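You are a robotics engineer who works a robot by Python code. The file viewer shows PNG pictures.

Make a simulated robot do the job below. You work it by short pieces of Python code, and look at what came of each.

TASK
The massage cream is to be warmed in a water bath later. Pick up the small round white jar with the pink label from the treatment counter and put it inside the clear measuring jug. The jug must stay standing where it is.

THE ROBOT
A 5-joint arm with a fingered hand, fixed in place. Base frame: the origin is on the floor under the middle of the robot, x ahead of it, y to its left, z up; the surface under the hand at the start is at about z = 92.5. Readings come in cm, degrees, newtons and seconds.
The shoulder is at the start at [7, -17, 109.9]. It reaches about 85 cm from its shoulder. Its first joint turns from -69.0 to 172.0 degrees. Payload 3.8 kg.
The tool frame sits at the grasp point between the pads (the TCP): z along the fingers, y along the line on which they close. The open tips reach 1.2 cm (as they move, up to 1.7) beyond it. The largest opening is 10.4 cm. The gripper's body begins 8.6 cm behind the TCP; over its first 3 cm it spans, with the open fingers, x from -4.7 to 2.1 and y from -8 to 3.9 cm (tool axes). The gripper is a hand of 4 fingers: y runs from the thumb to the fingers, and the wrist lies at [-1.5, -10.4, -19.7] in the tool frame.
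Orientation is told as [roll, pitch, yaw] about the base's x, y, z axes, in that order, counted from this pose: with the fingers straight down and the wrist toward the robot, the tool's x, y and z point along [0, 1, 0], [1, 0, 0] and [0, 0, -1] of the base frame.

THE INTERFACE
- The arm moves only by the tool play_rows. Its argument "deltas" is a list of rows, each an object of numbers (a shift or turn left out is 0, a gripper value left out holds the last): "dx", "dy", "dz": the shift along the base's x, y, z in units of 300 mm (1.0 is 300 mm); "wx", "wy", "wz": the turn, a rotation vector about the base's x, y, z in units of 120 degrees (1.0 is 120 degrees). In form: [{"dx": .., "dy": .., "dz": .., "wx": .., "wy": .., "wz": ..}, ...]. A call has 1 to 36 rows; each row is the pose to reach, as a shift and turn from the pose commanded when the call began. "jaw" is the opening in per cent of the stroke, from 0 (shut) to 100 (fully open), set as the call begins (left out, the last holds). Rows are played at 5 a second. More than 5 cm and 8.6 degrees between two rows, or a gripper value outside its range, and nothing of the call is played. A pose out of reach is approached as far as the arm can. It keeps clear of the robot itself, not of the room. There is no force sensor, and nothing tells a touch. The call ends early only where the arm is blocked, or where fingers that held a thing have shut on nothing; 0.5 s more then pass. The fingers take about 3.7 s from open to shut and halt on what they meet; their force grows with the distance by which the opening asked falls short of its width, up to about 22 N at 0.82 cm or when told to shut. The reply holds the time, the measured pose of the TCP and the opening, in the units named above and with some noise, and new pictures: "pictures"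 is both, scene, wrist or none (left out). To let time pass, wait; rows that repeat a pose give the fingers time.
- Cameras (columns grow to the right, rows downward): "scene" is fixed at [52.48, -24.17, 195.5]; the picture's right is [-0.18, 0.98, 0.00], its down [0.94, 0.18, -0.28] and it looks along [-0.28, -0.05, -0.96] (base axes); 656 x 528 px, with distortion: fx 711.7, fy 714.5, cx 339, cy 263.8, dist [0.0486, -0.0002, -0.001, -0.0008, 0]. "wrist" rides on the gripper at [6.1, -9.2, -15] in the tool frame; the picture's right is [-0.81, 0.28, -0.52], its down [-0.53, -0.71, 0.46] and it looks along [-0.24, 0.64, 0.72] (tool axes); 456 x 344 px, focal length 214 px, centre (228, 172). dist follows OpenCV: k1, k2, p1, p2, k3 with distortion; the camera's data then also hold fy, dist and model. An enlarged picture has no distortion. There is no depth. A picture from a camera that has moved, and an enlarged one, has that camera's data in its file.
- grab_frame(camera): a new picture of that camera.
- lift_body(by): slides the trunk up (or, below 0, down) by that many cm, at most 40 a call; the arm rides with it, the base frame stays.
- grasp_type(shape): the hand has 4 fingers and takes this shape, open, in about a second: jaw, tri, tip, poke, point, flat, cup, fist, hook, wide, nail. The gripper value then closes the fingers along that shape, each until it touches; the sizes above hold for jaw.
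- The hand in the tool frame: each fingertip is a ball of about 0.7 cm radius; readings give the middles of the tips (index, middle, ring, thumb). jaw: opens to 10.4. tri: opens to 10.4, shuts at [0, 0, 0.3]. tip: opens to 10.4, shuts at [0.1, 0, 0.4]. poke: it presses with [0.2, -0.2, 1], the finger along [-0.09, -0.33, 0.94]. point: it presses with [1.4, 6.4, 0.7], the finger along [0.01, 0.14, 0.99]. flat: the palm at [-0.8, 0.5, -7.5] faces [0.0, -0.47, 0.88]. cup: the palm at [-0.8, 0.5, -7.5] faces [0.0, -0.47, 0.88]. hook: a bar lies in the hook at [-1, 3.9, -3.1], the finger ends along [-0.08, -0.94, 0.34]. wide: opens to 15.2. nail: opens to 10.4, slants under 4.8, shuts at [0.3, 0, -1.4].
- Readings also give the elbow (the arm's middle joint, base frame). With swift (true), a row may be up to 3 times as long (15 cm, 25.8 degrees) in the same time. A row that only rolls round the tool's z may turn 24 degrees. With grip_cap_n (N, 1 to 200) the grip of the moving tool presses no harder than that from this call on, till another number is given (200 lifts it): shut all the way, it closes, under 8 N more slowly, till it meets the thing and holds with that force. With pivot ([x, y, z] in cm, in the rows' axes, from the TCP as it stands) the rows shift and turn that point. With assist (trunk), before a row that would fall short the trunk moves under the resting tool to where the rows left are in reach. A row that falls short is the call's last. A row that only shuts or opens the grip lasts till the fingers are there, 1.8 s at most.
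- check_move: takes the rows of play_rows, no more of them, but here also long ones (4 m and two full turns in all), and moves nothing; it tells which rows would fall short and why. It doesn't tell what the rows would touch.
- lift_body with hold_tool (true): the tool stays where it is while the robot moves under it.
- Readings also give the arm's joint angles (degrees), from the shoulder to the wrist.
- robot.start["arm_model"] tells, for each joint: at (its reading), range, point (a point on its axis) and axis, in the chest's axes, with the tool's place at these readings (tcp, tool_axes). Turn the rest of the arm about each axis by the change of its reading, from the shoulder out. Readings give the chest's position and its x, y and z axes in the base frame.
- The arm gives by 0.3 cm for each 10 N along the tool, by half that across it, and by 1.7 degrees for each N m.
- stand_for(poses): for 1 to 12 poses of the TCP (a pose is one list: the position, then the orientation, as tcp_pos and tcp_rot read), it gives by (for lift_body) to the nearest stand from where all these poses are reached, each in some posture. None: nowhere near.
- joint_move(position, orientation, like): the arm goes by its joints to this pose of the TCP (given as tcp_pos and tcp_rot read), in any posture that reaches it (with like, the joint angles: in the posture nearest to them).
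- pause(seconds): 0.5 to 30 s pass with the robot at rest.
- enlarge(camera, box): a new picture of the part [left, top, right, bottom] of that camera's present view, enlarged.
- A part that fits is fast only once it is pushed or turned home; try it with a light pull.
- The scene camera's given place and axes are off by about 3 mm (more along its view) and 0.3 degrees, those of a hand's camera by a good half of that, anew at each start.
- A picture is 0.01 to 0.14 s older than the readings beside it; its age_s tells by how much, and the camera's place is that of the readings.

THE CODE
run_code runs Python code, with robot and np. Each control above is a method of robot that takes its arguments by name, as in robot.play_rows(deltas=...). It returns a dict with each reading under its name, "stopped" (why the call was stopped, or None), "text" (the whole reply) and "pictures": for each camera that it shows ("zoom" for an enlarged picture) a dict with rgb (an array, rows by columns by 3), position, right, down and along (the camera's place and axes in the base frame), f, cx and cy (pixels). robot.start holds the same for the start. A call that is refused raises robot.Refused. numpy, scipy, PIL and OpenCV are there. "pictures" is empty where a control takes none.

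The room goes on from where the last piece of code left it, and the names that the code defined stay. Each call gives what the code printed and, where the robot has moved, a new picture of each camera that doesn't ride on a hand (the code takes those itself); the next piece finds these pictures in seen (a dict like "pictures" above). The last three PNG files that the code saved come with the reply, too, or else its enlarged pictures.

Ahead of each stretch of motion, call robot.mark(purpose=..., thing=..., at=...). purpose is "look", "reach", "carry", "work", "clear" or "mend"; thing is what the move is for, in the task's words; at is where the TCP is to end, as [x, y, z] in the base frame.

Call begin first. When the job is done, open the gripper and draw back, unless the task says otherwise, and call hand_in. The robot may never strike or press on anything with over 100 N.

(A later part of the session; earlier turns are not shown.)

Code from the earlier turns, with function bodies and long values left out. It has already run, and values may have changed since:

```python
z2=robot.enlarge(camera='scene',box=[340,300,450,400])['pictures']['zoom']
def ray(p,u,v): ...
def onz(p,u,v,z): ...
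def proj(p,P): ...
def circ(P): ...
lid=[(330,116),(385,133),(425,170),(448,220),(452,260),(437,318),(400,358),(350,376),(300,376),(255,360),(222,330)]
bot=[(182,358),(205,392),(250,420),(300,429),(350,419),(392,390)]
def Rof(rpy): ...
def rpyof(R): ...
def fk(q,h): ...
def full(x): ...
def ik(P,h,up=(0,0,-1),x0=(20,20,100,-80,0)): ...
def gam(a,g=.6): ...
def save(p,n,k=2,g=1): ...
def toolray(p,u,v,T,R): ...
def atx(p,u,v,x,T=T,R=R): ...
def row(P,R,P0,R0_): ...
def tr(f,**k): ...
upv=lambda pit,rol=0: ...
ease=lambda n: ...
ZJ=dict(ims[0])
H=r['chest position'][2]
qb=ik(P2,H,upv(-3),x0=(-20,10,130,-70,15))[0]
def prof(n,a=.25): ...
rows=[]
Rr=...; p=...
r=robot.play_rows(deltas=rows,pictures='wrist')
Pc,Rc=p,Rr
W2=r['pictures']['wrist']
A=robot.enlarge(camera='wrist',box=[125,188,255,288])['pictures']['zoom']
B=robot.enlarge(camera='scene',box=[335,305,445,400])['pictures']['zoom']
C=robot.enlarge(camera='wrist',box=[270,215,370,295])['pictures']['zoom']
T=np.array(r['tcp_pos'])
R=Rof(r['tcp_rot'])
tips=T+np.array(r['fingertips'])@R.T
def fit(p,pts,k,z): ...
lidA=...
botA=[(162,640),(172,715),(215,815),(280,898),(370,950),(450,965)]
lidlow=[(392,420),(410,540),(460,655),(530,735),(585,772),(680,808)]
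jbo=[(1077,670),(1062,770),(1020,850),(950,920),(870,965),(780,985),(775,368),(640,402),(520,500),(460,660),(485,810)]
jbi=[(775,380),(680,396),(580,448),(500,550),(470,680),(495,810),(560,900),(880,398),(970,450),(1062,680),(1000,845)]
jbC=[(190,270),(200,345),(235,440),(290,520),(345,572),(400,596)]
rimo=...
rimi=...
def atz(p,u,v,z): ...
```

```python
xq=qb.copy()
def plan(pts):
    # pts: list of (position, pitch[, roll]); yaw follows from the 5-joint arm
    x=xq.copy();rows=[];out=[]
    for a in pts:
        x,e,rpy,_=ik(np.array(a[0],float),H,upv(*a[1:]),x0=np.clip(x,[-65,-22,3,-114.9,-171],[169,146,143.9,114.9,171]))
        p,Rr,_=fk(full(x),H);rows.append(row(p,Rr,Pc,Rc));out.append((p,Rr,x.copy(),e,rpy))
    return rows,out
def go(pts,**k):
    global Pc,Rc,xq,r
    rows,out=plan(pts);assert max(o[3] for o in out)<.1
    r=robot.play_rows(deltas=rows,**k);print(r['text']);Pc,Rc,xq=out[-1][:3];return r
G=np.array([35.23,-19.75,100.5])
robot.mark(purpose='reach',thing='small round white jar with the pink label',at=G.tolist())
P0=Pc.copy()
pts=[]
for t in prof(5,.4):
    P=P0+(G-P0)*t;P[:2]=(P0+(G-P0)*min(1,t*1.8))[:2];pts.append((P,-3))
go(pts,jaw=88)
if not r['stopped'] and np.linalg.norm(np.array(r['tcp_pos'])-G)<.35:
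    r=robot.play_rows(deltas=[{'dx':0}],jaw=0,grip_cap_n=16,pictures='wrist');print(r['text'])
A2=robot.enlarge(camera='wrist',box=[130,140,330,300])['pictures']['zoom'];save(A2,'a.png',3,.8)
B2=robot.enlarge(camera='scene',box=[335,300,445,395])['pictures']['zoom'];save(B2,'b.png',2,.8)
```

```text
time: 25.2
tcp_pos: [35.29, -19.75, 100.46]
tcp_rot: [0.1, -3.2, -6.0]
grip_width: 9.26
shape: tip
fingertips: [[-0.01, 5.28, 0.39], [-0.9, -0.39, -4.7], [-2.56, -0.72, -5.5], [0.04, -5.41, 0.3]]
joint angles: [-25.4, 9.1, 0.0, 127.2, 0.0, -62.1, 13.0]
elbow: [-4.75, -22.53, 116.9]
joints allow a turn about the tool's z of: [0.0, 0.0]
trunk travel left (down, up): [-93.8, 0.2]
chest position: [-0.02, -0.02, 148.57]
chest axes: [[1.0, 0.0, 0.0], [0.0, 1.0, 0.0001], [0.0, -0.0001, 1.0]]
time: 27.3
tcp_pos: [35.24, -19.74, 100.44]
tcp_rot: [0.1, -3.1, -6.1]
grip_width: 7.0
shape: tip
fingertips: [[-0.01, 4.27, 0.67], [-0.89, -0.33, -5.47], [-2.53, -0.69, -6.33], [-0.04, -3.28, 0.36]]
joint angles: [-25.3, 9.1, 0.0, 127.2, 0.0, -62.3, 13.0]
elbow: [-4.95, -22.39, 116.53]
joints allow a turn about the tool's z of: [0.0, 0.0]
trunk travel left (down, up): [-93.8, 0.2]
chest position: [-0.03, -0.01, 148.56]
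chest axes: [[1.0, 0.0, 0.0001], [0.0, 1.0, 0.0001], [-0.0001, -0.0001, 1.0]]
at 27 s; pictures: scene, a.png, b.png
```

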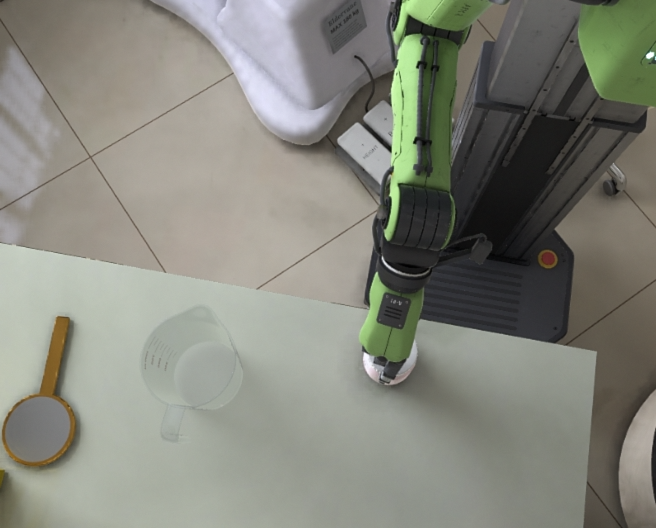

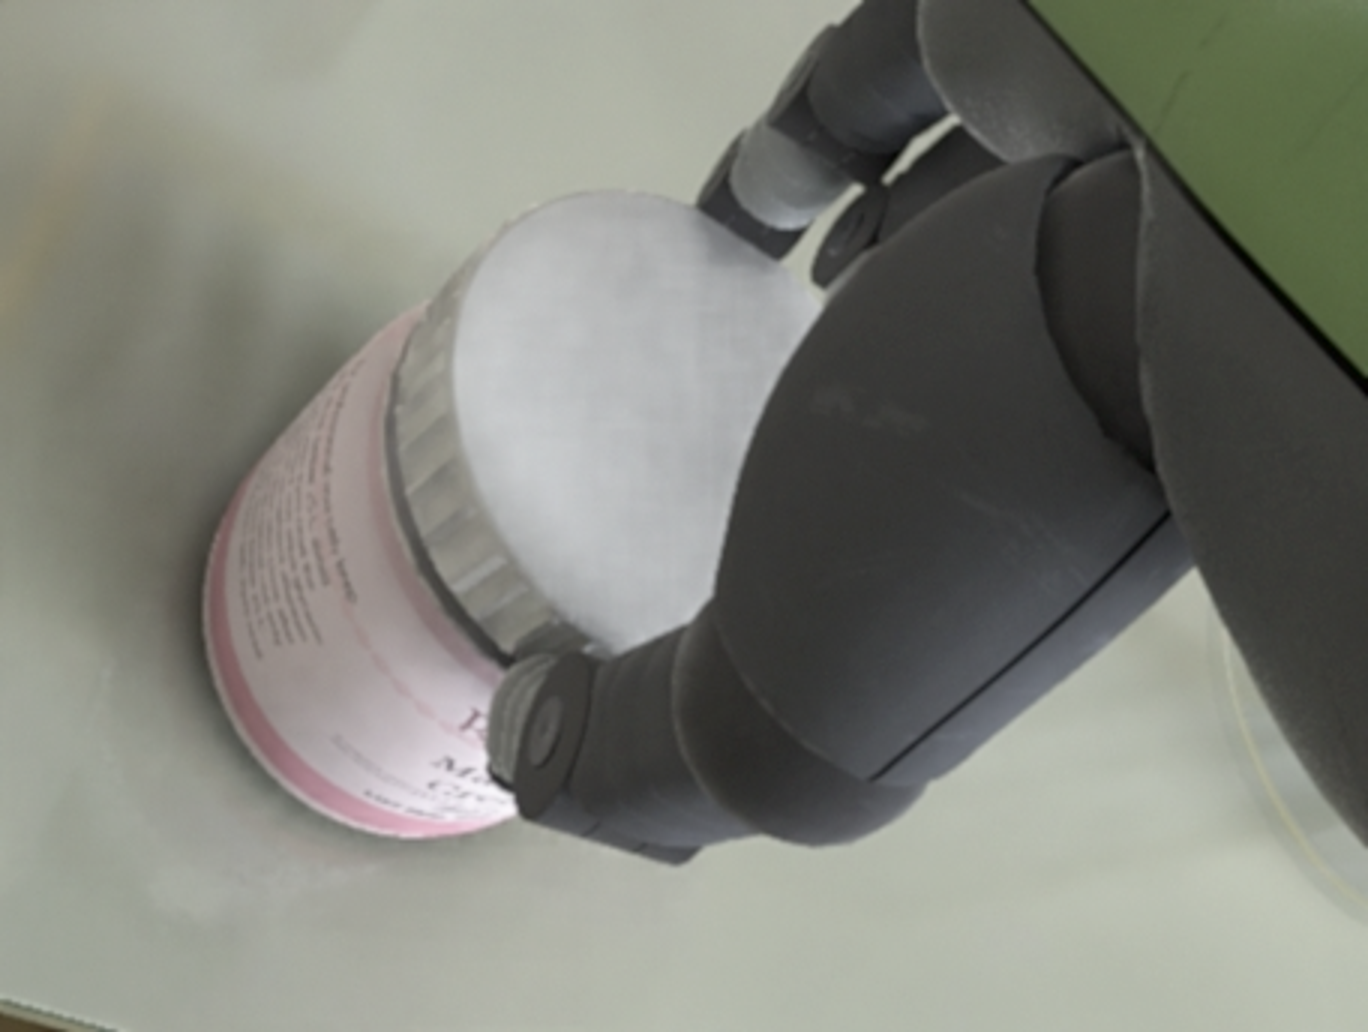

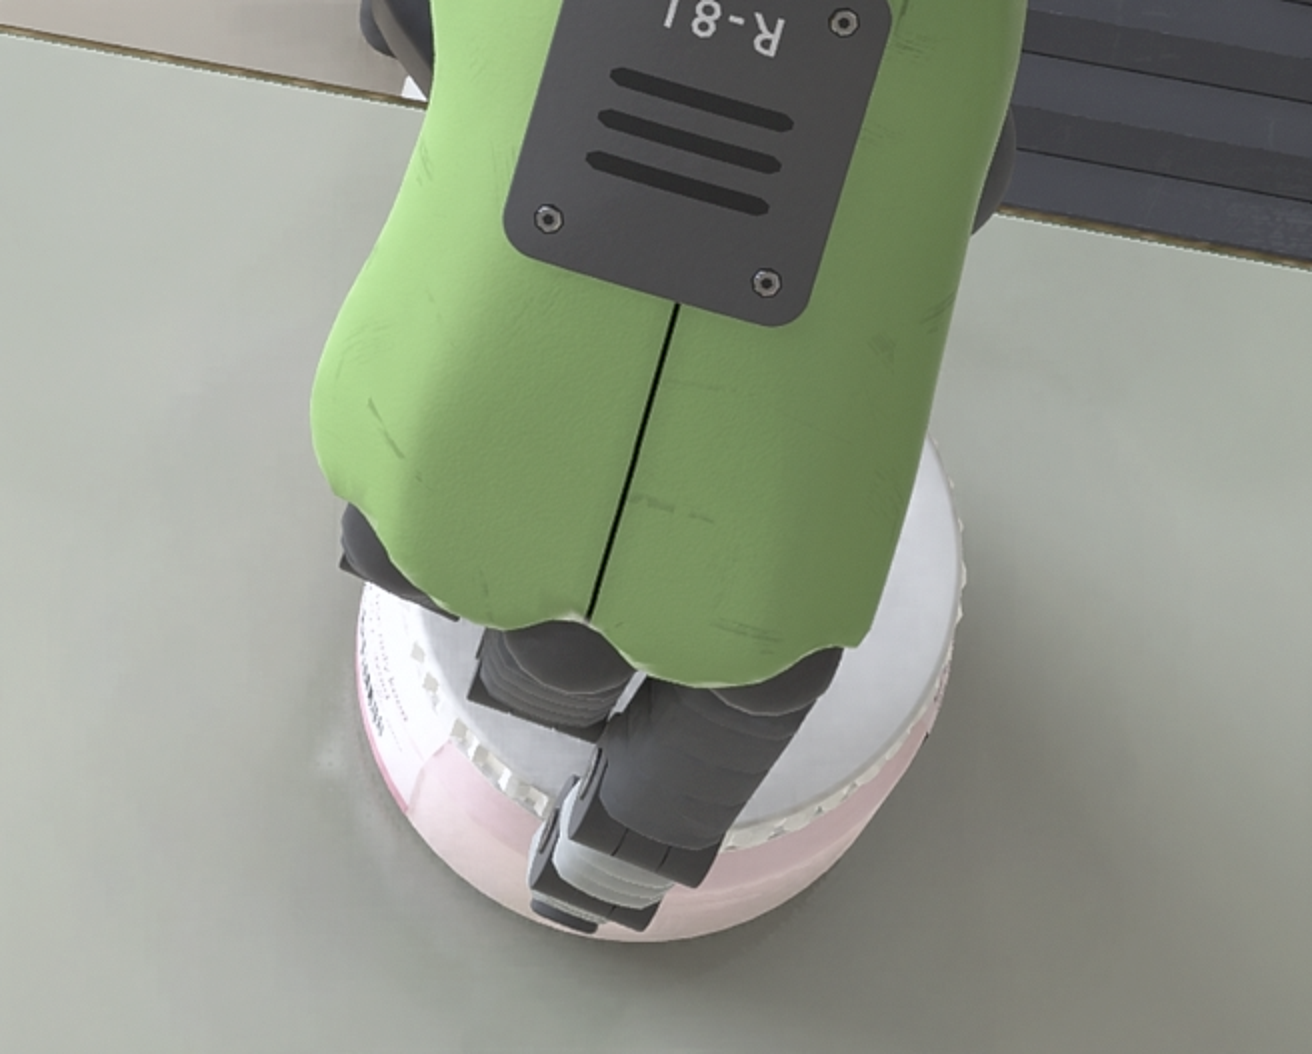

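```python
T=np.array([35.25,-19.75,100.46]);R=Rof(r['tcp_rot']);TG,RG=T.copy(),R.copy();tips=T+np.array(r['fingertips'])@R.T
lidA2=[(610,191),(690,206),(780,260),(820,303),(540,208),(480,262),(454,360),(470,470),(520,570),(580,630)]
for z in (100.8,101,101.2): 
    c,rr,e=fit(A2,lidA2,3,z);print(z,c,rr,e,R.T@(np.r_[c,z]-T))
botA2=[(203,600),(212,680),(255,765),(320,818),(400,838)]
print(fit(A2,botA2,3,92.8))
botB2=[(357,680),(375,760),(420,830),(490,895),(640,941),(740,922),(820,872)]
print(fit(B2,botB2,2,92.8))
for n,u,v,z in (('nail',562,928,.5),('DIP out',532,886,-1),('DIP out',645,932,-1),('PIP out',566,830,-3.5),('PIP out',702,888,-3.5),('mPIP out',467,700,-3.7),('rPIP out',339,567,-4.3)):
    print(n,atz(B2,(u+21)/2,(v+6)/2,z))
for n,u,v,xs in (('tIP pin',543,728,(.8,1,1.2)),('tMCP',800,725,(0,.3,.6))):
    print(n,[atx(A2,u/3,v/3,x,T,R) for x in xs])
print(proj(A2,tips)*3)
JC=np.array([42.45,-44.95])
from scipy.interpolate import CubicSpline
U=np.array([42.4,-44.4,116.6])
wp=np.array([Pc,Pc+[0.1,-0.1,3.5],[37,-22.5,110],[40,-30,115.3],[41.8,-38,116.7],U])
sl=np.r_[0,np.cumsum(np.linalg.norm(np.diff(wp,axis=0),axis=1))];cs=CubicSpline(sl/sl[-1],wp)
pts=[(cs(t),-3-4*t*t) for t in prof(22,.33)]
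rows,out=plan(pts)
for o in out: print(o[0],o[2],round(o[3],2),o[4],round(np.linalg.norm(o[0][:2]-JC),1))
tr(robot.check_move,deltas=rows)
```

```text
100.8 [ 36.05 -20.09] 3.54 0.04 [-0.25  0.85 -0.29]
101 [ 35.91 -19.99] 3.49 0.04 [-0.17  0.71 -0.5 ]
101.2 [ 35.76 -19.88] 3.44 0.04 [-0.07  0.56 -0.71]
(array([ 35.42, -19.58]), 3.51, 0.02)
(array([ 35.51, -20.1 ]), 3.62, 0.03)
nail [-0.19  4.88  0.5 ]
DIP out [-0.69  4.79 -1.  ]
DIP out [ 0.72  4.93 -1.  ]
PIP out [-0.54  4.54 -3.5 ]
PIP out [ 1.13  4.73 -3.5 ]
mPIP out [-2.03  3.46 -3.7 ]
rPIP out [-3.86  2.53 -4.3 ]
tIP pin [array([ 0.8 , -4.32, -1.65]), array([ 1.  , -4.51, -2.17]), array([ 1.2 , -4.69, -2.68])]
tMCP [array([ 0.  , -4.59, -5.2 ]), array([ 0.3 , -4.82, -5.69]), array([ 0.6 , -5.05, -6.18])]
[[ 703.48  252.23]
 [ 970.39  367.91]
 [1145.76  446.43]
 [ 554.85  706.1 ]]
[ 35.21 -19.73 100.73] [-25.18   9.18 127.3  -62.58  13.01] 0.0 [ 0.   -3.   -6.11] 26.2
[ 35.18 -19.68 101.39] [-25.09   9.27 128.6  -63.98  13.14] 0.0 [ 0.   -3.   -6.19] 26.3
[ 35.19 -19.68 102.47] [-24.77   9.54 130.58 -66.31  13.56] 0.0 [-0.   -3.01 -6.45] 26.3
[ 35.31 -19.83 103.87] [-24.03  10.17 132.98 -69.51  14.54] 0.0 [ 0.   -3.04 -7.06] 26.1
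[ 35.59 -20.21 105.52] [-22.71  11.31 135.5  -73.47  16.34] 0.0 [-0.   -3.09 -8.24] 25.7
[ 36.04 -20.87 107.29] [-20.77  13.05 137.83 -78.    19.13] 0.0 [  0.    -3.16 -10.16] 24.9
[ 36.62 -21.82 109.04] [-18.32  15.3  139.69 -82.78  22.83] 0.0 [ -0.    -3.27 -12.9 ] 23.9
[ 37.27 -23.02 110.64] [-15.61  17.89 140.94 -87.45  27.18] 0.0 [  0.    -3.41 -16.4 ] 22.5
[ 37.94 -24.42 112.05] [-12.84  20.64 141.53 -91.85  31.92] 0.0 [ -0.    -3.58 -20.55] 21.0
[ 38.6  -25.99 113.27] [-10.11  23.43 141.5  -95.91  36.85] 0.0 [  0.    -3.78 -25.24] 19.3
[ 39.24 -27.71 114.29] [ -7.52  26.16 140.86 -99.57  41.81] 0.0 [  0.    -4.   -30.35] 17.5
[ 39.85 -29.53 115.12] [  -5.14   28.77  139.66 -102.77   46.67] 0.0 [  0.    -4.25 -35.75] 15.6
[ 40.41 -31.43 115.76] [  -3.02   31.22  137.94 -105.47   51.35] 0.0 [ -0.    -4.53 -41.29] 13.7
[ 40.91 -33.39 116.21] [  -1.17   33.49  135.77 -107.68   55.83] 0.0 [ -0.    -4.85 -46.89] 11.7
[ 41.35 -35.41 116.51] [   0.46   35.57  133.22 -109.47   60.07] 0.0 [  0.    -5.18 -52.5 ] 9.6
[ 41.71 -37.42 116.67] [   1.89   37.44  130.37 -110.86   64.01] 0.0 [  0.    -5.55 -57.97] 7.6
[ 41.99 -39.34 116.73] [   3.12   39.03  127.44 -111.89   67.49] 0.0 [  0.    -5.91 -63.04] 5.6
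[ 42.18 -41.05 116.73] [   4.15   40.32  124.67 -112.59   70.39] 0.0 [ -0.    -6.26 -67.45] 3.9
[ 42.3  -42.47 116.69] [   4.96   41.3   122.27 -113.03   72.64] 0.0 [  0.    -6.56 -71.02] 2.5
[ 42.36 -43.53 116.64] [   5.55   41.99  120.43 -113.3    74.25] 0.0 [  0.    -6.8  -73.64] 1.4
[ 42.39 -44.18 116.61] [   5.91   42.4   119.27 -113.43   75.2 ] 0.0 [  0.    -6.95 -75.23] 0.8
[ 42.4 -44.4 116.6] [   6.03   42.54  118.88 -113.47   75.52] 0.0 [  0.    -7.   -75.76] 0.6
every row is in reach
fingertips at the last pose, as now bent (base frame): [[43.5, -48.6, 116.6], [41.3, -43.5, 122.0], [39.6, -43.6, 122.8], [41.6, -41.2, 115.9]]
at 27 s; pictures: scene
```

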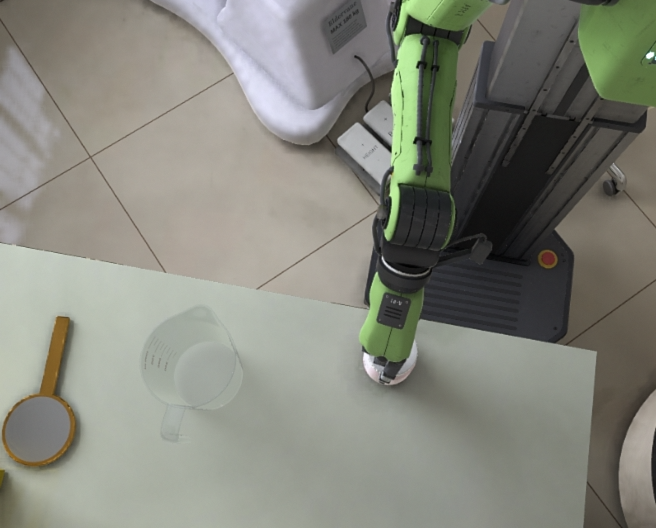

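```python
robot.mark(purpose='carry',thing='small round white jar with the pink label, into the clear measuring jug',at=[42.45,-44.95,100.9])
go(pts,pictures='wrist')
W3=r['pictures']['wrist'];save(W3,'w3.png',3)
A3=robot.enlarge(camera='wrist',box=[105,150,305,310])['pictures']['zoom'];save(A3,'a.png',3)
B3=robot.enlarge(camera='scene',box=[110,290,270,430])['pictures']['zoom'];save(B3,'b.png',2)
```

```text
time: 32.8
tcp_pos: [42.54, -44.29, 116.7]
tcp_rot: [0.1, -7.1, -75.6]
grip_width: 6.84
shape: tip
fingertips: [[-0.01, 4.27, 0.67], [-0.76, -0.29, -5.87], [-2.56, -0.34, -6.57], [-0.01, -3.17, 0.22]]
joint angles: [6.0, 42.6, 0.0, 119.5, 0.0, -113.7, 75.5]
elbow: [12.42, -39.93, 124.02]
joints allow a turn about the tool's z of: [0.0, 0.0]
trunk travel left (down, up): [-93.8, 0.2]
chest position: [0.02, -0.07, 148.57]
chest axes: [[1.0, 0.0, -0.0003], [0.0, 1.0, 0.0005], [0.0003, -0.0005, 1.0]]
at 33 s; pictures: scene, w3.png, a.png, b.png
```

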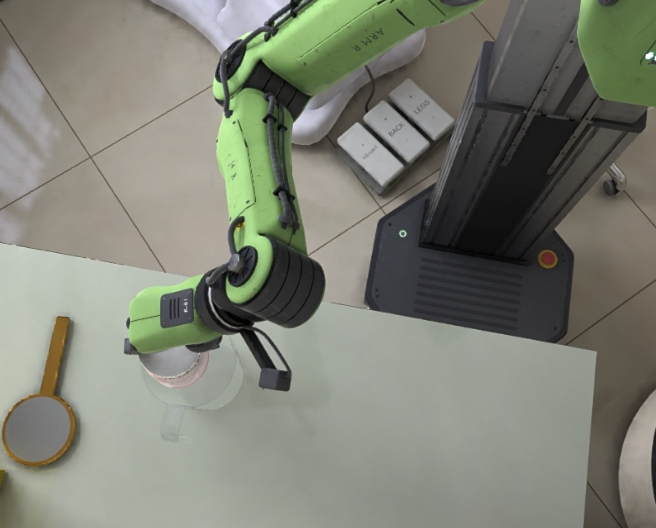

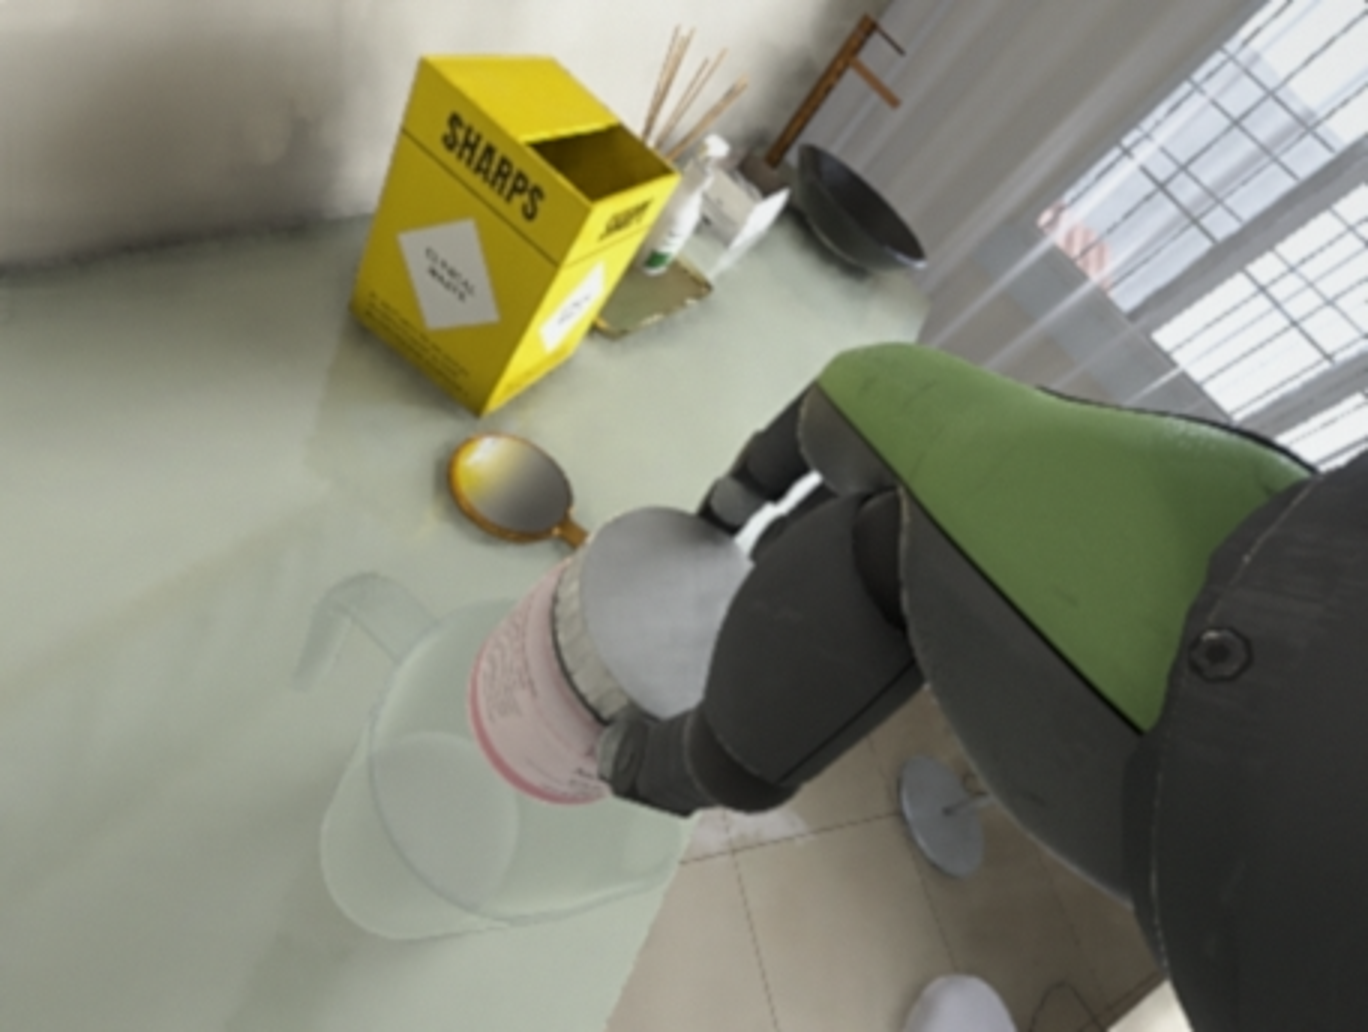

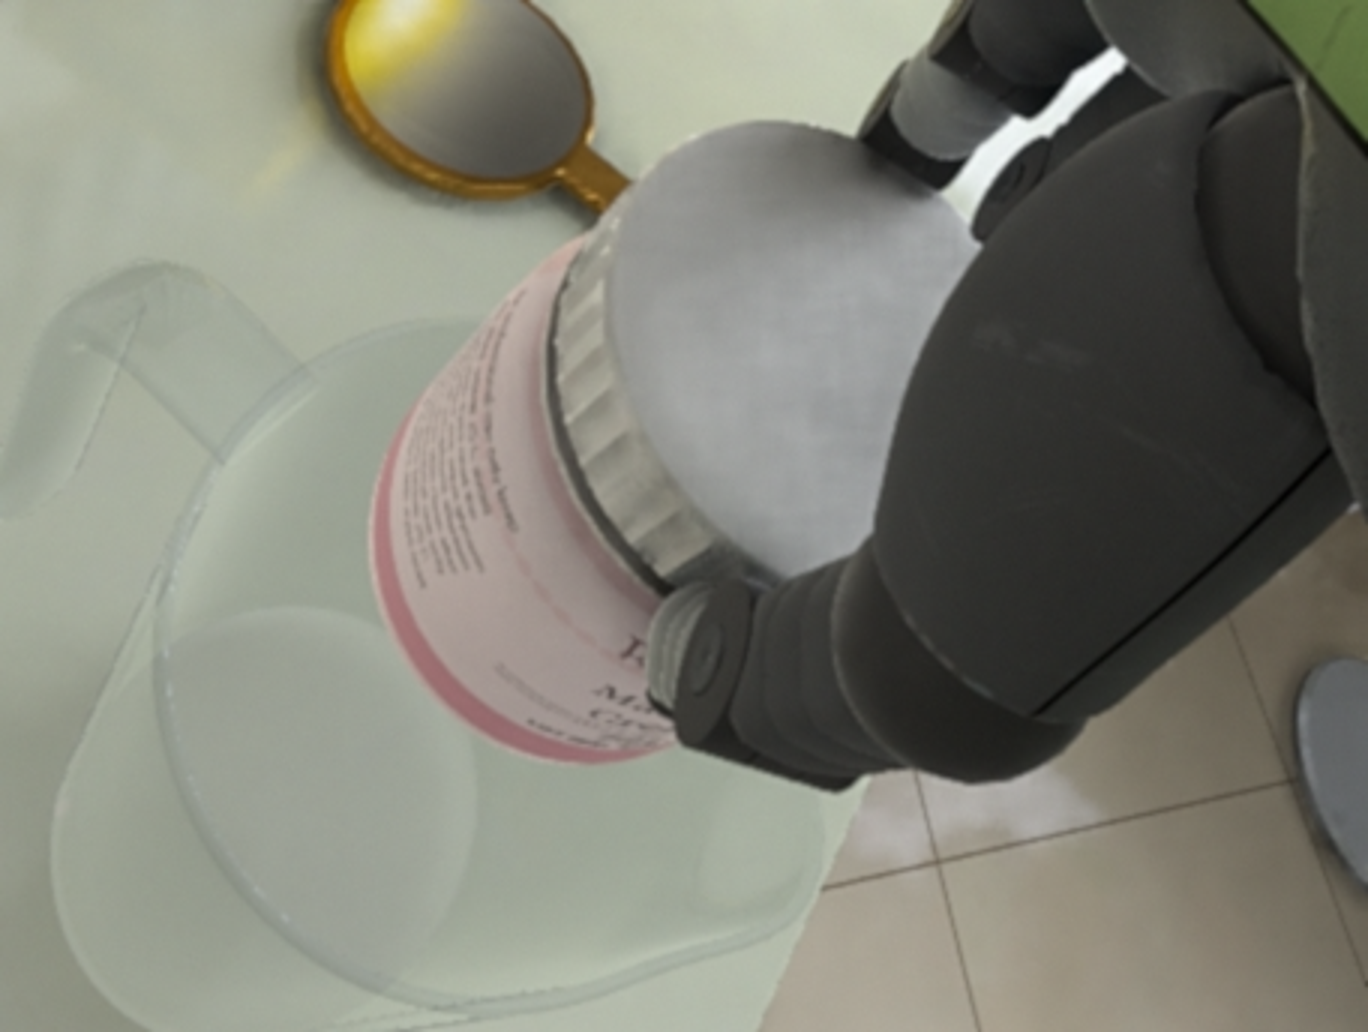

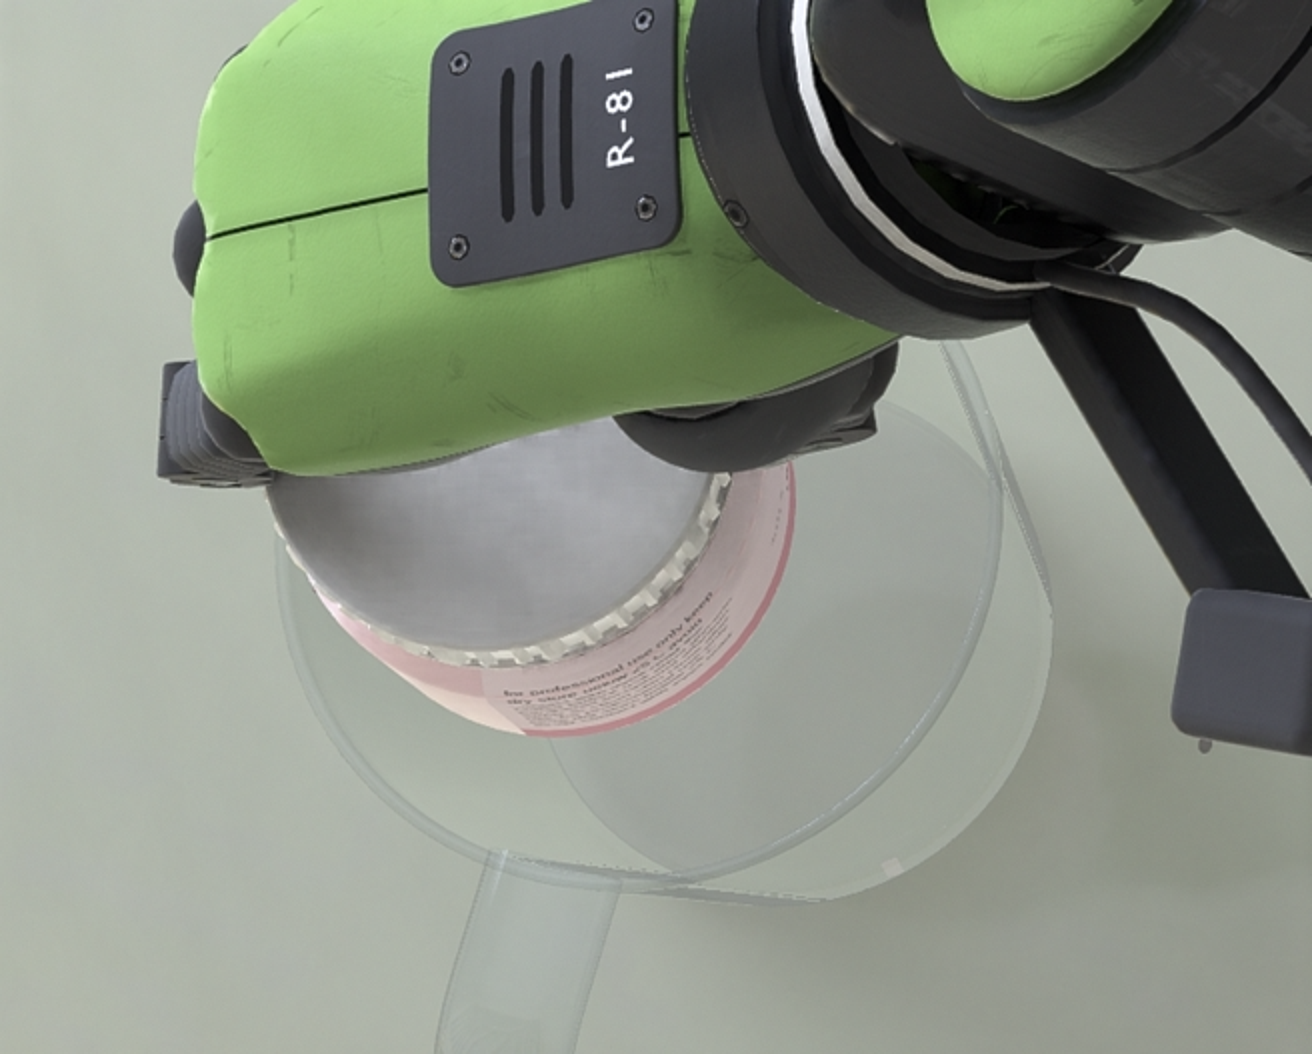

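```python
rs=[robot.grab_frame(camera='wrist') for i in range(3)]
print([ (q.get('tcp_pos'),q.get('tcp_rot'),q.get('fingertips'),q.get('grip_width')) for q in rs])
print([q['pictures']['wrist']['position'] for q in rs],A3['position'])
T=np.array(r['tcp_pos']);R=Rof(r['tcp_rot'])
rimA=[(470,315),(390,325),(300,366),(220,448),(168,555),(153,660),(165,760),(205,860),(270,940),(350,990),(450,1016)]
for z in (106,106.5,107,107.5): print(z,fit(A3,rimA,3,z),fit(ZJ,rimo,2,z))
botW=[(320,850),(328,890),(355,925),(395,940)]
botA3=[(300,606),(220,620),(380,628),(472,750),(476,810),(460,890),(420,960),(60,850),(75,930),(115,995)]
for z in (92.5,92.8,93.1): print(z,fit(A3,botA3,3,z),fit(ZJ,jbi,2,z))
def tri(obs):
    M=np.zeros((3,3));b=np.zeros(3);L=[]
    for p,u,v,off in obs:
        d=ray(p,u,v);d/=np.linalg.norm(d);o=p['position']+off;Q=np.eye(3)-np.outer(d,d);M+=Q;b+=Q@o;L.append((Q,o))
    X=np.linalg.solve(M,b);return X,[round(float(np.linalg.norm(Q@(X-o))),2) for Q,o in L]
off=np.array([.03,.22,0])
for n,a,b in (('tIPpin',(706,655),(838,436)),('tMCP',(962,660),(822,362)),('iPIPpin',(950,25),(205,480))):
    X,e=tri([(A3,a[0]/3,a[1]/3,0),(B3,b[0]/2,b[1]/2,off)]);print(n,R.T@(X-T),e)
def atzo(p,u,v,z):
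    o=R.T@(p['position']+off-T);d=R.T@ray(p,u,v);return o+d*(z-o[2])/d[2]
for n,u,v,z in (('tMCP out',897,355,-4.8),('tIP out',876,425,-1.5),('iPIP out',157,470,-3.4),('iPIP out',164,364,-3.4),('palm',194,330,-8.3)):
    print(n,atzo(B3,u/2,v/2,z))
lidA3=[(770,121),(850,137),(940,192),(978,240),(700,137),(637,192),(608,290),(625,400),(675,500),(735,560)]
lidB3=[(268,490),(295,560),(350,618),(420,648),(490,655),(570,637),(650,585),(700,510),(712,475)]
print('lid in tool',circ([atz(A3,u/3,v/3,-.65) for u,v in lidA3])[:2],circ([atzo(B3,u/2,v/2,-.65) for u,v in lidB3])[:2])
bB3=[(796,500),(783,580),(745,648),(680,706),(600,735),(540,737)]
bA3=[(370,530),(380,610),(425,695),(490,745),(580,765)]
print('bottom in tool',circ([atz(A3,u/3,v/3,7.6) for u,v in bA3])[:2],circ([atzo(B3,u/2,v/2,7.6) for u,v in bB3])[:2])
# the plate's screws, seen in two hand poses, give the scene camera's own error
for n,a,b in (('screw1',(548,218),(458,62)),('screw2',(766,283),(458,246))):
    for z in (-11,-12,-13):
        o=RG.T@(B2['position']+off-TG);d=RG.T@ray(B2,a[0]/2,a[1]/2);print(n,o+d*(z-o[2])/d[2],atzo(B3,b[0]/2,b[1]/2,z))
```

```text
[(None, None, None, None), (None, None, None, None), (None, None, None, None)]
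[array([ 45.52, -32.11, 130.52]), array([ 45.52, -32.11, 130.52]), array([ 45.52, -32.11, 130.52])] [ 45.52 -32.11 130.52]
106 (array([ 42.35, -45.16]), 6.39, 0.07) (array([ 42.28, -45.39]), 6.06, 0.07)
106.5 (array([ 42.41, -44.89]), 6.26, 0.07) (array([ 42.34, -45.27]), 6.03, 0.07)
107 (array([ 42.48, -44.62]), 6.13, 0.07) (array([ 42.4 , -45.16]), 6.0, 0.07)
107.5 (array([ 42.54, -44.36]), 6.0, 0.06) (array([ 42.45, -45.04]), 5.96, 0.07)
92.5 (array([ 42.55, -44.65]), 4.94, 0.04) (array([ 42.34, -45.3 ]), 4.83, 0.06)
92.8 (array([ 42.57, -44.55]), 4.9, 0.04) (array([ 42.37, -45.23]), 4.82, 0.06)
93.1 (array([ 42.6 , -44.45]), 4.86, 0.04) (array([ 42.4 , -45.17]), 4.81, 0.06)
tIPpin [ 0.63 -4.26 -1.71] [0.12, 0.12]
tMCP [-0.05 -4.37 -5.07] [0.17, 0.17]
iPIPpin [ 0.98  4.37 -3.08] [0.01, 0.01]
tMCP out [-0.02 -5.28 -4.8 ]
tIP out [ 0.35 -4.86 -1.5 ]
iPIP out [ 0.88  4.98 -3.4 ]
iPIP out [-0.62  4.91 -3.4 ]
palm [-0.07  3.75 -8.3 ]
lid in tool (array([0.  , 0.68]), np.float64(3.33)) (array([0.05, 0.71]), np.float64(3.25))
bottom in tool (array([0.  , 0.08]), np.float64(3.59)) (array([-0.09,  0.29]), np.float64(3.56))
screw1 [ -2.65  -0.28 -11.  ] [ -2.89   0.08 -11.  ]
screw1 [ -2.65  -0.01 -12.  ] [ -2.63  -0.03 -12.  ]
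screw1 [ -2.64   0.27 -13.  ] [ -2.38  -0.14 -13.  ]
screw2 [ -0.21  -0.27 -11.  ] [ -0.46   0.07 -11.  ]
screw2 [ -0.24   0.01 -12.  ] [ -0.24  -0.04 -12.  ]
screw2 [ -0.26   0.29 -13.  ] [ -0.02  -0.14 -13.  ]
at 33 s; pictures: none, as the robot has not moved
```

```python
JC=np.array([42.43,-44.92])
P0=Pc.copy();M=np.r_[JC,105.0]
pts=[]
for t in prof(11,.35):
    P=P0+(M-P0)*t;k=min(1,t*1.3);P[:2]=(P0+(M-P0)*k)[:2];pts.append((P,-7+6*t))
rows,out=plan(pts)
for o in out: print(o[0],o[2],round(o[3],2),o[4],'bottom off',(o[0]+o[1]@[0,.2,7.9])[:2]-JC)
go(pts)
A4=robot.enlarge(camera='wrist',box=[110,130,370,335])['pictures']['zoom'];save(A4,'a.png',3)
B4=robot.enlarge(camera='scene',box=[130,298,260,418])['pictures']['zoom'];save(B4,'b.png',2)
```

```text
[ 42.4  -44.42 116.31] [   5.8    42.42  118.57 -113.05   75.68] 0.0 [  0.    -6.85 -75.8 ] bottom off [ 0.25 -0.6 ]
[ 42.4  -44.46 115.51] [   5.19   42.06  117.67 -111.85   76.11] 0.0 [  0.    -6.43 -75.87] bottom off [ 0.24 -0.59]
[ 42.41 -44.53 114.31] [   4.32   41.53  116.3  -110.03   76.68] 0.0 [  0.    -5.81 -75.94] bottom off [ 0.22 -0.58]
[ 42.41 -44.61 112.91] [   3.4    40.89  114.65 -107.86   77.21] 0.0 [ -0.    -5.09 -75.95] bottom off [ 0.2  -0.57]
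[ 42.42 -44.7  111.5 ] [   2.57   40.24  112.9  -105.59   77.63] 0.0 [  0.    -4.36 -75.89] bottom off [ 0.18 -0.55]
[ 42.42 -44.78 110.1 ] [   1.83   39.56  111.07 -103.27   77.92] 0.0 [  0.    -3.64 -75.77] bottom off [ 0.16 -0.54]
[ 42.43 -44.86 108.69] [   1.18   38.88  109.17 -100.9    78.09] 0.0 [  0.    -2.91 -75.58] bottom off [ 0.15 -0.52]
[ 42.43 -44.92 107.29] [  0.61  38.17 107.24 -98.48  78.09] 0.0 [ -0.    -2.19 -75.27] bottom off [ 0.13 -0.48]
[ 42.43 -44.92 106.09] [  0.14  37.54 105.61 -96.31  77.9 ] 0.0 [  0.    -1.57 -74.79] bottom off [ 0.11 -0.4 ]
[ 42.43 -44.92 105.29] [ -0.13  37.11 104.46 -94.83  77.73] 0.0 [  0.    -1.15 -74.45] bottom off [ 0.1  -0.35]
[ 42.43 -44.92 105.  ] [ -0.22  36.96 104.05 -94.31  77.65] 0.0 [  0.    -1.   -74.32] bottom off [ 0.09 -0.33]
time: 35.4
tcp_pos: [42.35, -44.94, 104.93]
tcp_rot: [-0.1, -1.2, -74.1]
grip_width: 6.83
shape: tip
fingertips: [[-0.04, 4.44, 0.68], [-0.76, -0.29, -5.87], [-2.56, -0.34, -6.57], [-0.01, -3.17, 0.22]]
joint angles: [-0.4, 37.1, 0.0, 104.5, 0.0, -94.6, 77.7]
elbow: [10.12, -37.25, 121.68]
joints allow a turn about the tool's z of: [0.0, 0.0]
trunk travel left (down, up): [-93.8, 0.2]
chest position: [0.03, -0.08, 148.57]
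chest axes: [[1.0, 0.0, -0.0004], [0.0, 1.0, 0.0006], [0.0004, -0.0006, 1.0]]
at 36 s; pictures: scene, a.png, b.png
```

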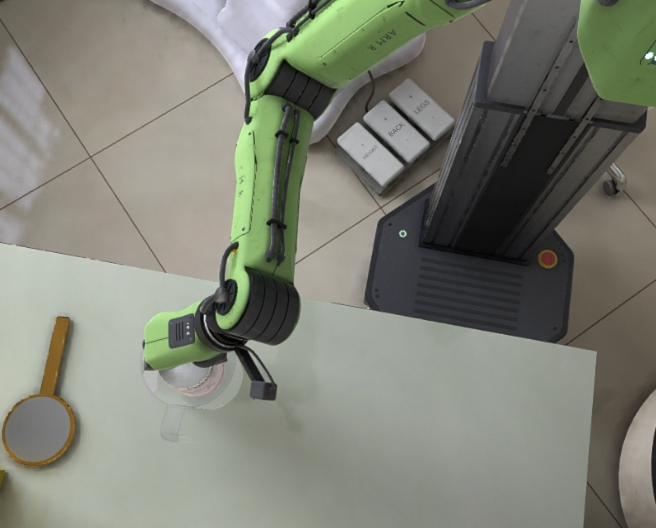

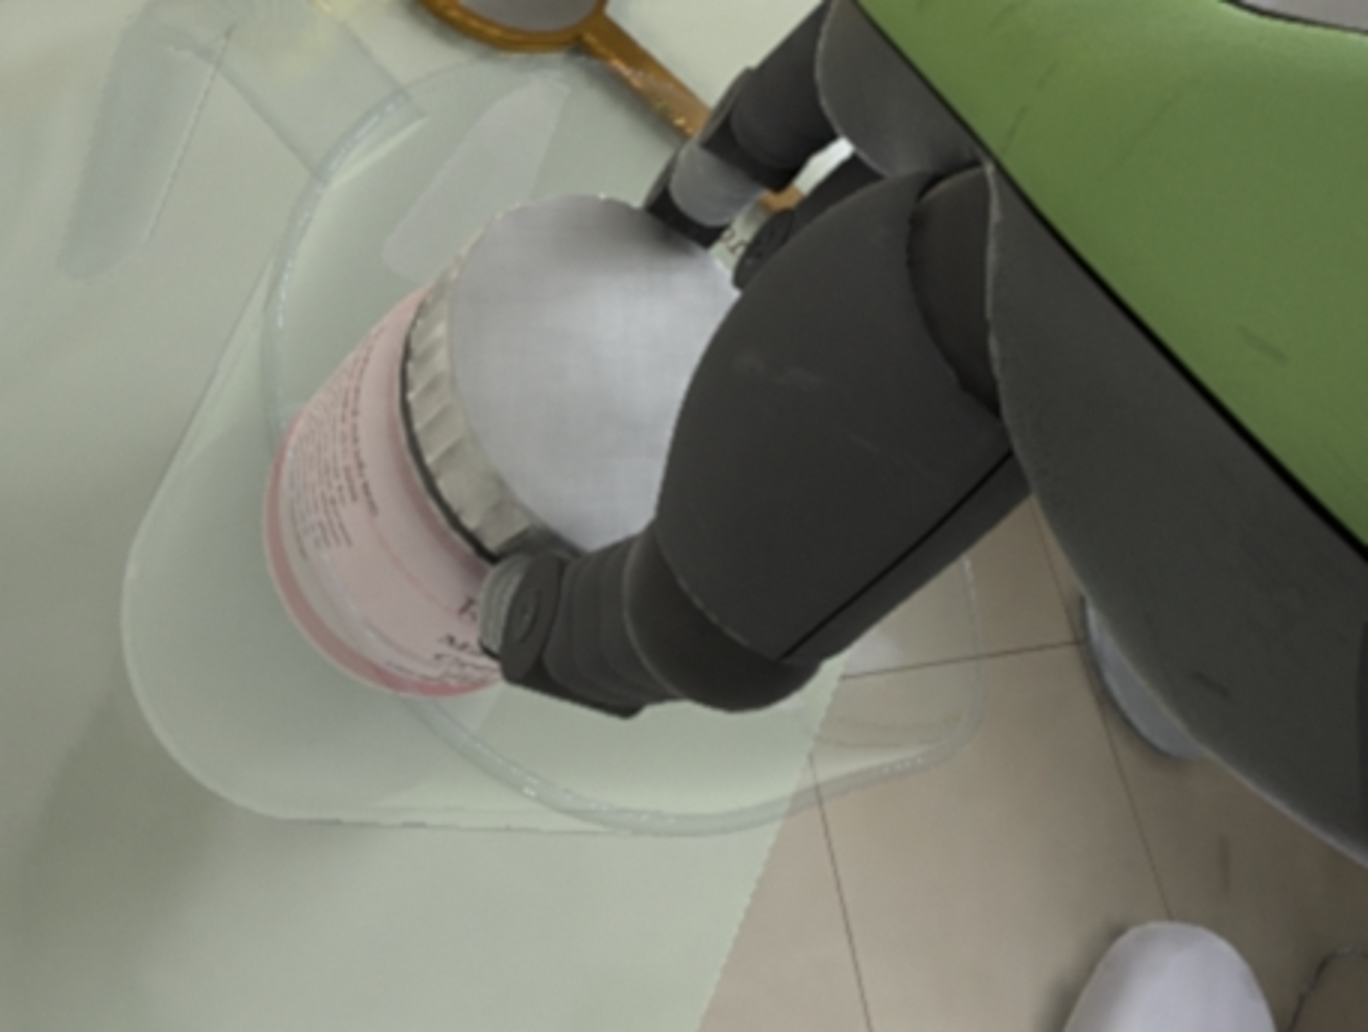

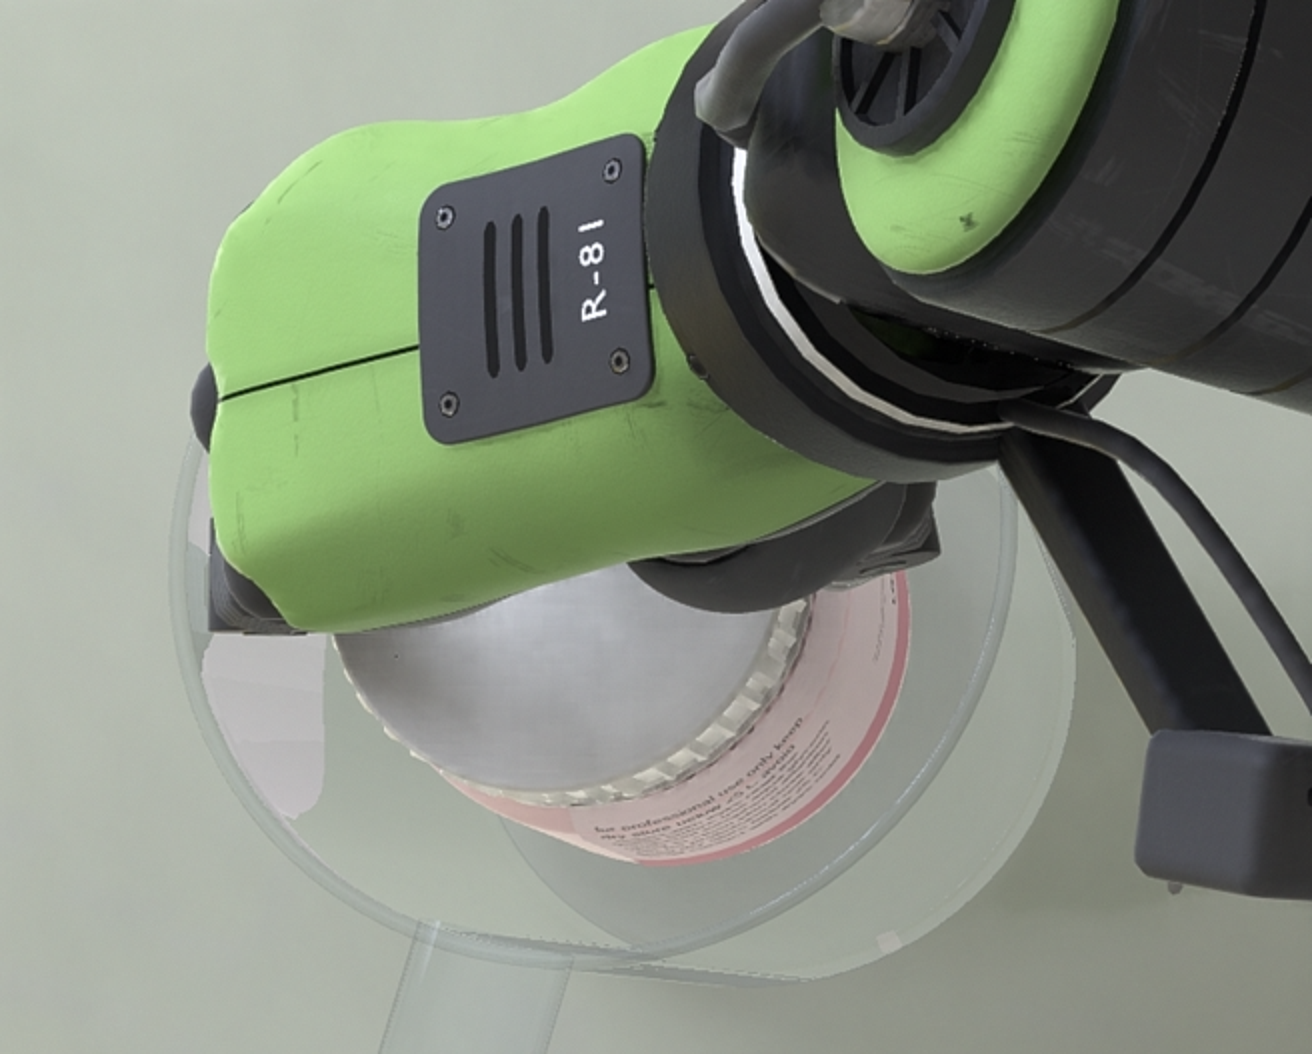

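```python
T=np.array(r['tcp_pos']);R=Rof(r['tcp_rot'])
rimA4=[(530,50),(460,60),(395,92),(315,170),(272,270),(262,350),(272,460),(410,720),(490,785),(580,824),(680,837)]
for z in (106.4,106.8,107.2,107.6): print(z,fit(A4,rimA4,3,z),fit(A3,rimA,3,z),fit(ZJ,rimo,2,z))
botA4=[(122,620),(135,700),(175,765),(230,803),(135,545),(430,790)]
for z in (92.2,92.5,92.8,93.1): print(z,fit(A4,botA4[:5],3,z),fit(ZJ,jbo,2,z))
for n,u,v,z in (('tMCP out',936,490,-4.9),('tIP out',941,550,-1.6),('iPIP out',208,628,-3.2),('iPIP out',210,520,-3.2),('screw',449,403,-12)):
    X=atzo(B4,u/2,v/2,z);Wd=T+R@X;print(n,X,Wd,np.linalg.norm(Wd[:2]-np.array([42.41,-45.17])-off[:2]))
print(circ([atzo(B4,u/2,v/2,7.6) for u,v in [(911,620),(897,700),(850,780),(780,840),(700,864),(640,864)]])[:2])
```

```text
106.4 (array([ 42.4 , -45.26]), 6.43, 0.07) (array([ 42.4 , -44.94]), 6.29, 0.07) (array([ 42.33, -45.3 ]), 6.04, 0.07)
106.8 (array([ 42.5 , -44.93]), 6.23, 0.06) (array([ 42.45, -44.73]), 6.18, 0.07) (array([ 42.37, -45.2 ]), 6.01, 0.07)
107.2 (array([ 42.61, -44.6 ]), 6.04, 0.06) (array([ 42.5 , -44.52]), 6.08, 0.06) (array([ 42.42, -45.11]), 5.98, 0.07)
107.6 (array([ 42.71, -44.27]), 5.85, 0.06) (array([ 42.56, -44.3 ]), 5.97, 0.06) (array([ 42.46, -45.01]), 5.96, 0.07)
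92.2 (array([ 42.63, -44.48]), 4.86, 0.02) (array([ 42.31, -45.28]), 5.07, 0.05)
92.5 (array([ 42.67, -44.36]), 4.8, 0.02) (array([ 42.34, -45.22]), 5.05, 0.05)
92.8 (array([ 42.7 , -44.25]), 4.75, 0.02) (array([ 42.37, -45.16]), 5.04, 0.05)
93.1 (array([ 42.74, -44.14]), 4.7, 0.02) (array([ 42.4 , -45.09]), 5.02, 0.05)
tMCP out [ 0.32 -5.14 -4.9 ] [ 41.23 -39.81 109.72] 5.279699292479174
tIP out [ 0.6  -4.77 -1.6 ] [ 41.62 -40.16 106.43] 4.863900761981368
iPIP out [ 1.04  5.17 -3.2 ] [ 44.75 -49.56 108.24] 5.159914585112248
iPIP out [-0.47  5.12 -3.2 ] [ 43.29 -49.92 108.24] 5.046387534753961
screw [ -0.09   0.04 -12.  ] [ 42.22 -44.76 116.93] 0.28749059969828605
(array([0.03, 0.44]), np.float64(3.57))
at 36 s; pictures: none, as the robot has not moved
```

```python
P0=Pc.copy();F=np.array([42.47,-44.78,100.85])
pts=[(P0+(F-P0)*np.array([min(1,2*t)]*2+[t]),-1) for t in (.08,.26,.48,.68,.84,.95,1)]
go(pts)
A5=robot.enlarge(camera='wrist',box=[110,130,370,335])['pictures']['zoom'];save(A5,'a.png',3)
B5=robot.enlarge(camera='scene',box=[130,298,260,418])['pictures']['zoom'];save(B5,'b.png',2)
```

```text
time: 37.2
tcp_pos: [42.42, -44.75, 101.12]
tcp_rot: [0.0, -1.1, -64.1]
grip_width: 6.83
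shape: tip
fingertips: [[-0.04, 4.44, 0.68], [-0.76, -0.29, -5.87], [-2.56, -0.34, -6.57], [-0.01, -3.17, 0.22]]
joint angles: [-4.4, 36.0, 0.0, 100.6, 0.0, -81.3, 72.0]
elbow: [7.61, -36.94, 120.89]
joints allow a turn about the tool's z of: [0.0, 0.0]
trunk travel left (down, up): [-93.8, 0.2]
chest position: [-0.0, -0.07, 148.57]
chest axes: [[1.0, 0.0, -0.0002], [0.0, 1.0, 0.0005], [0.0002, -0.0005, 1.0]]
at 37 s; pictures: scene, a.png, b.png
```

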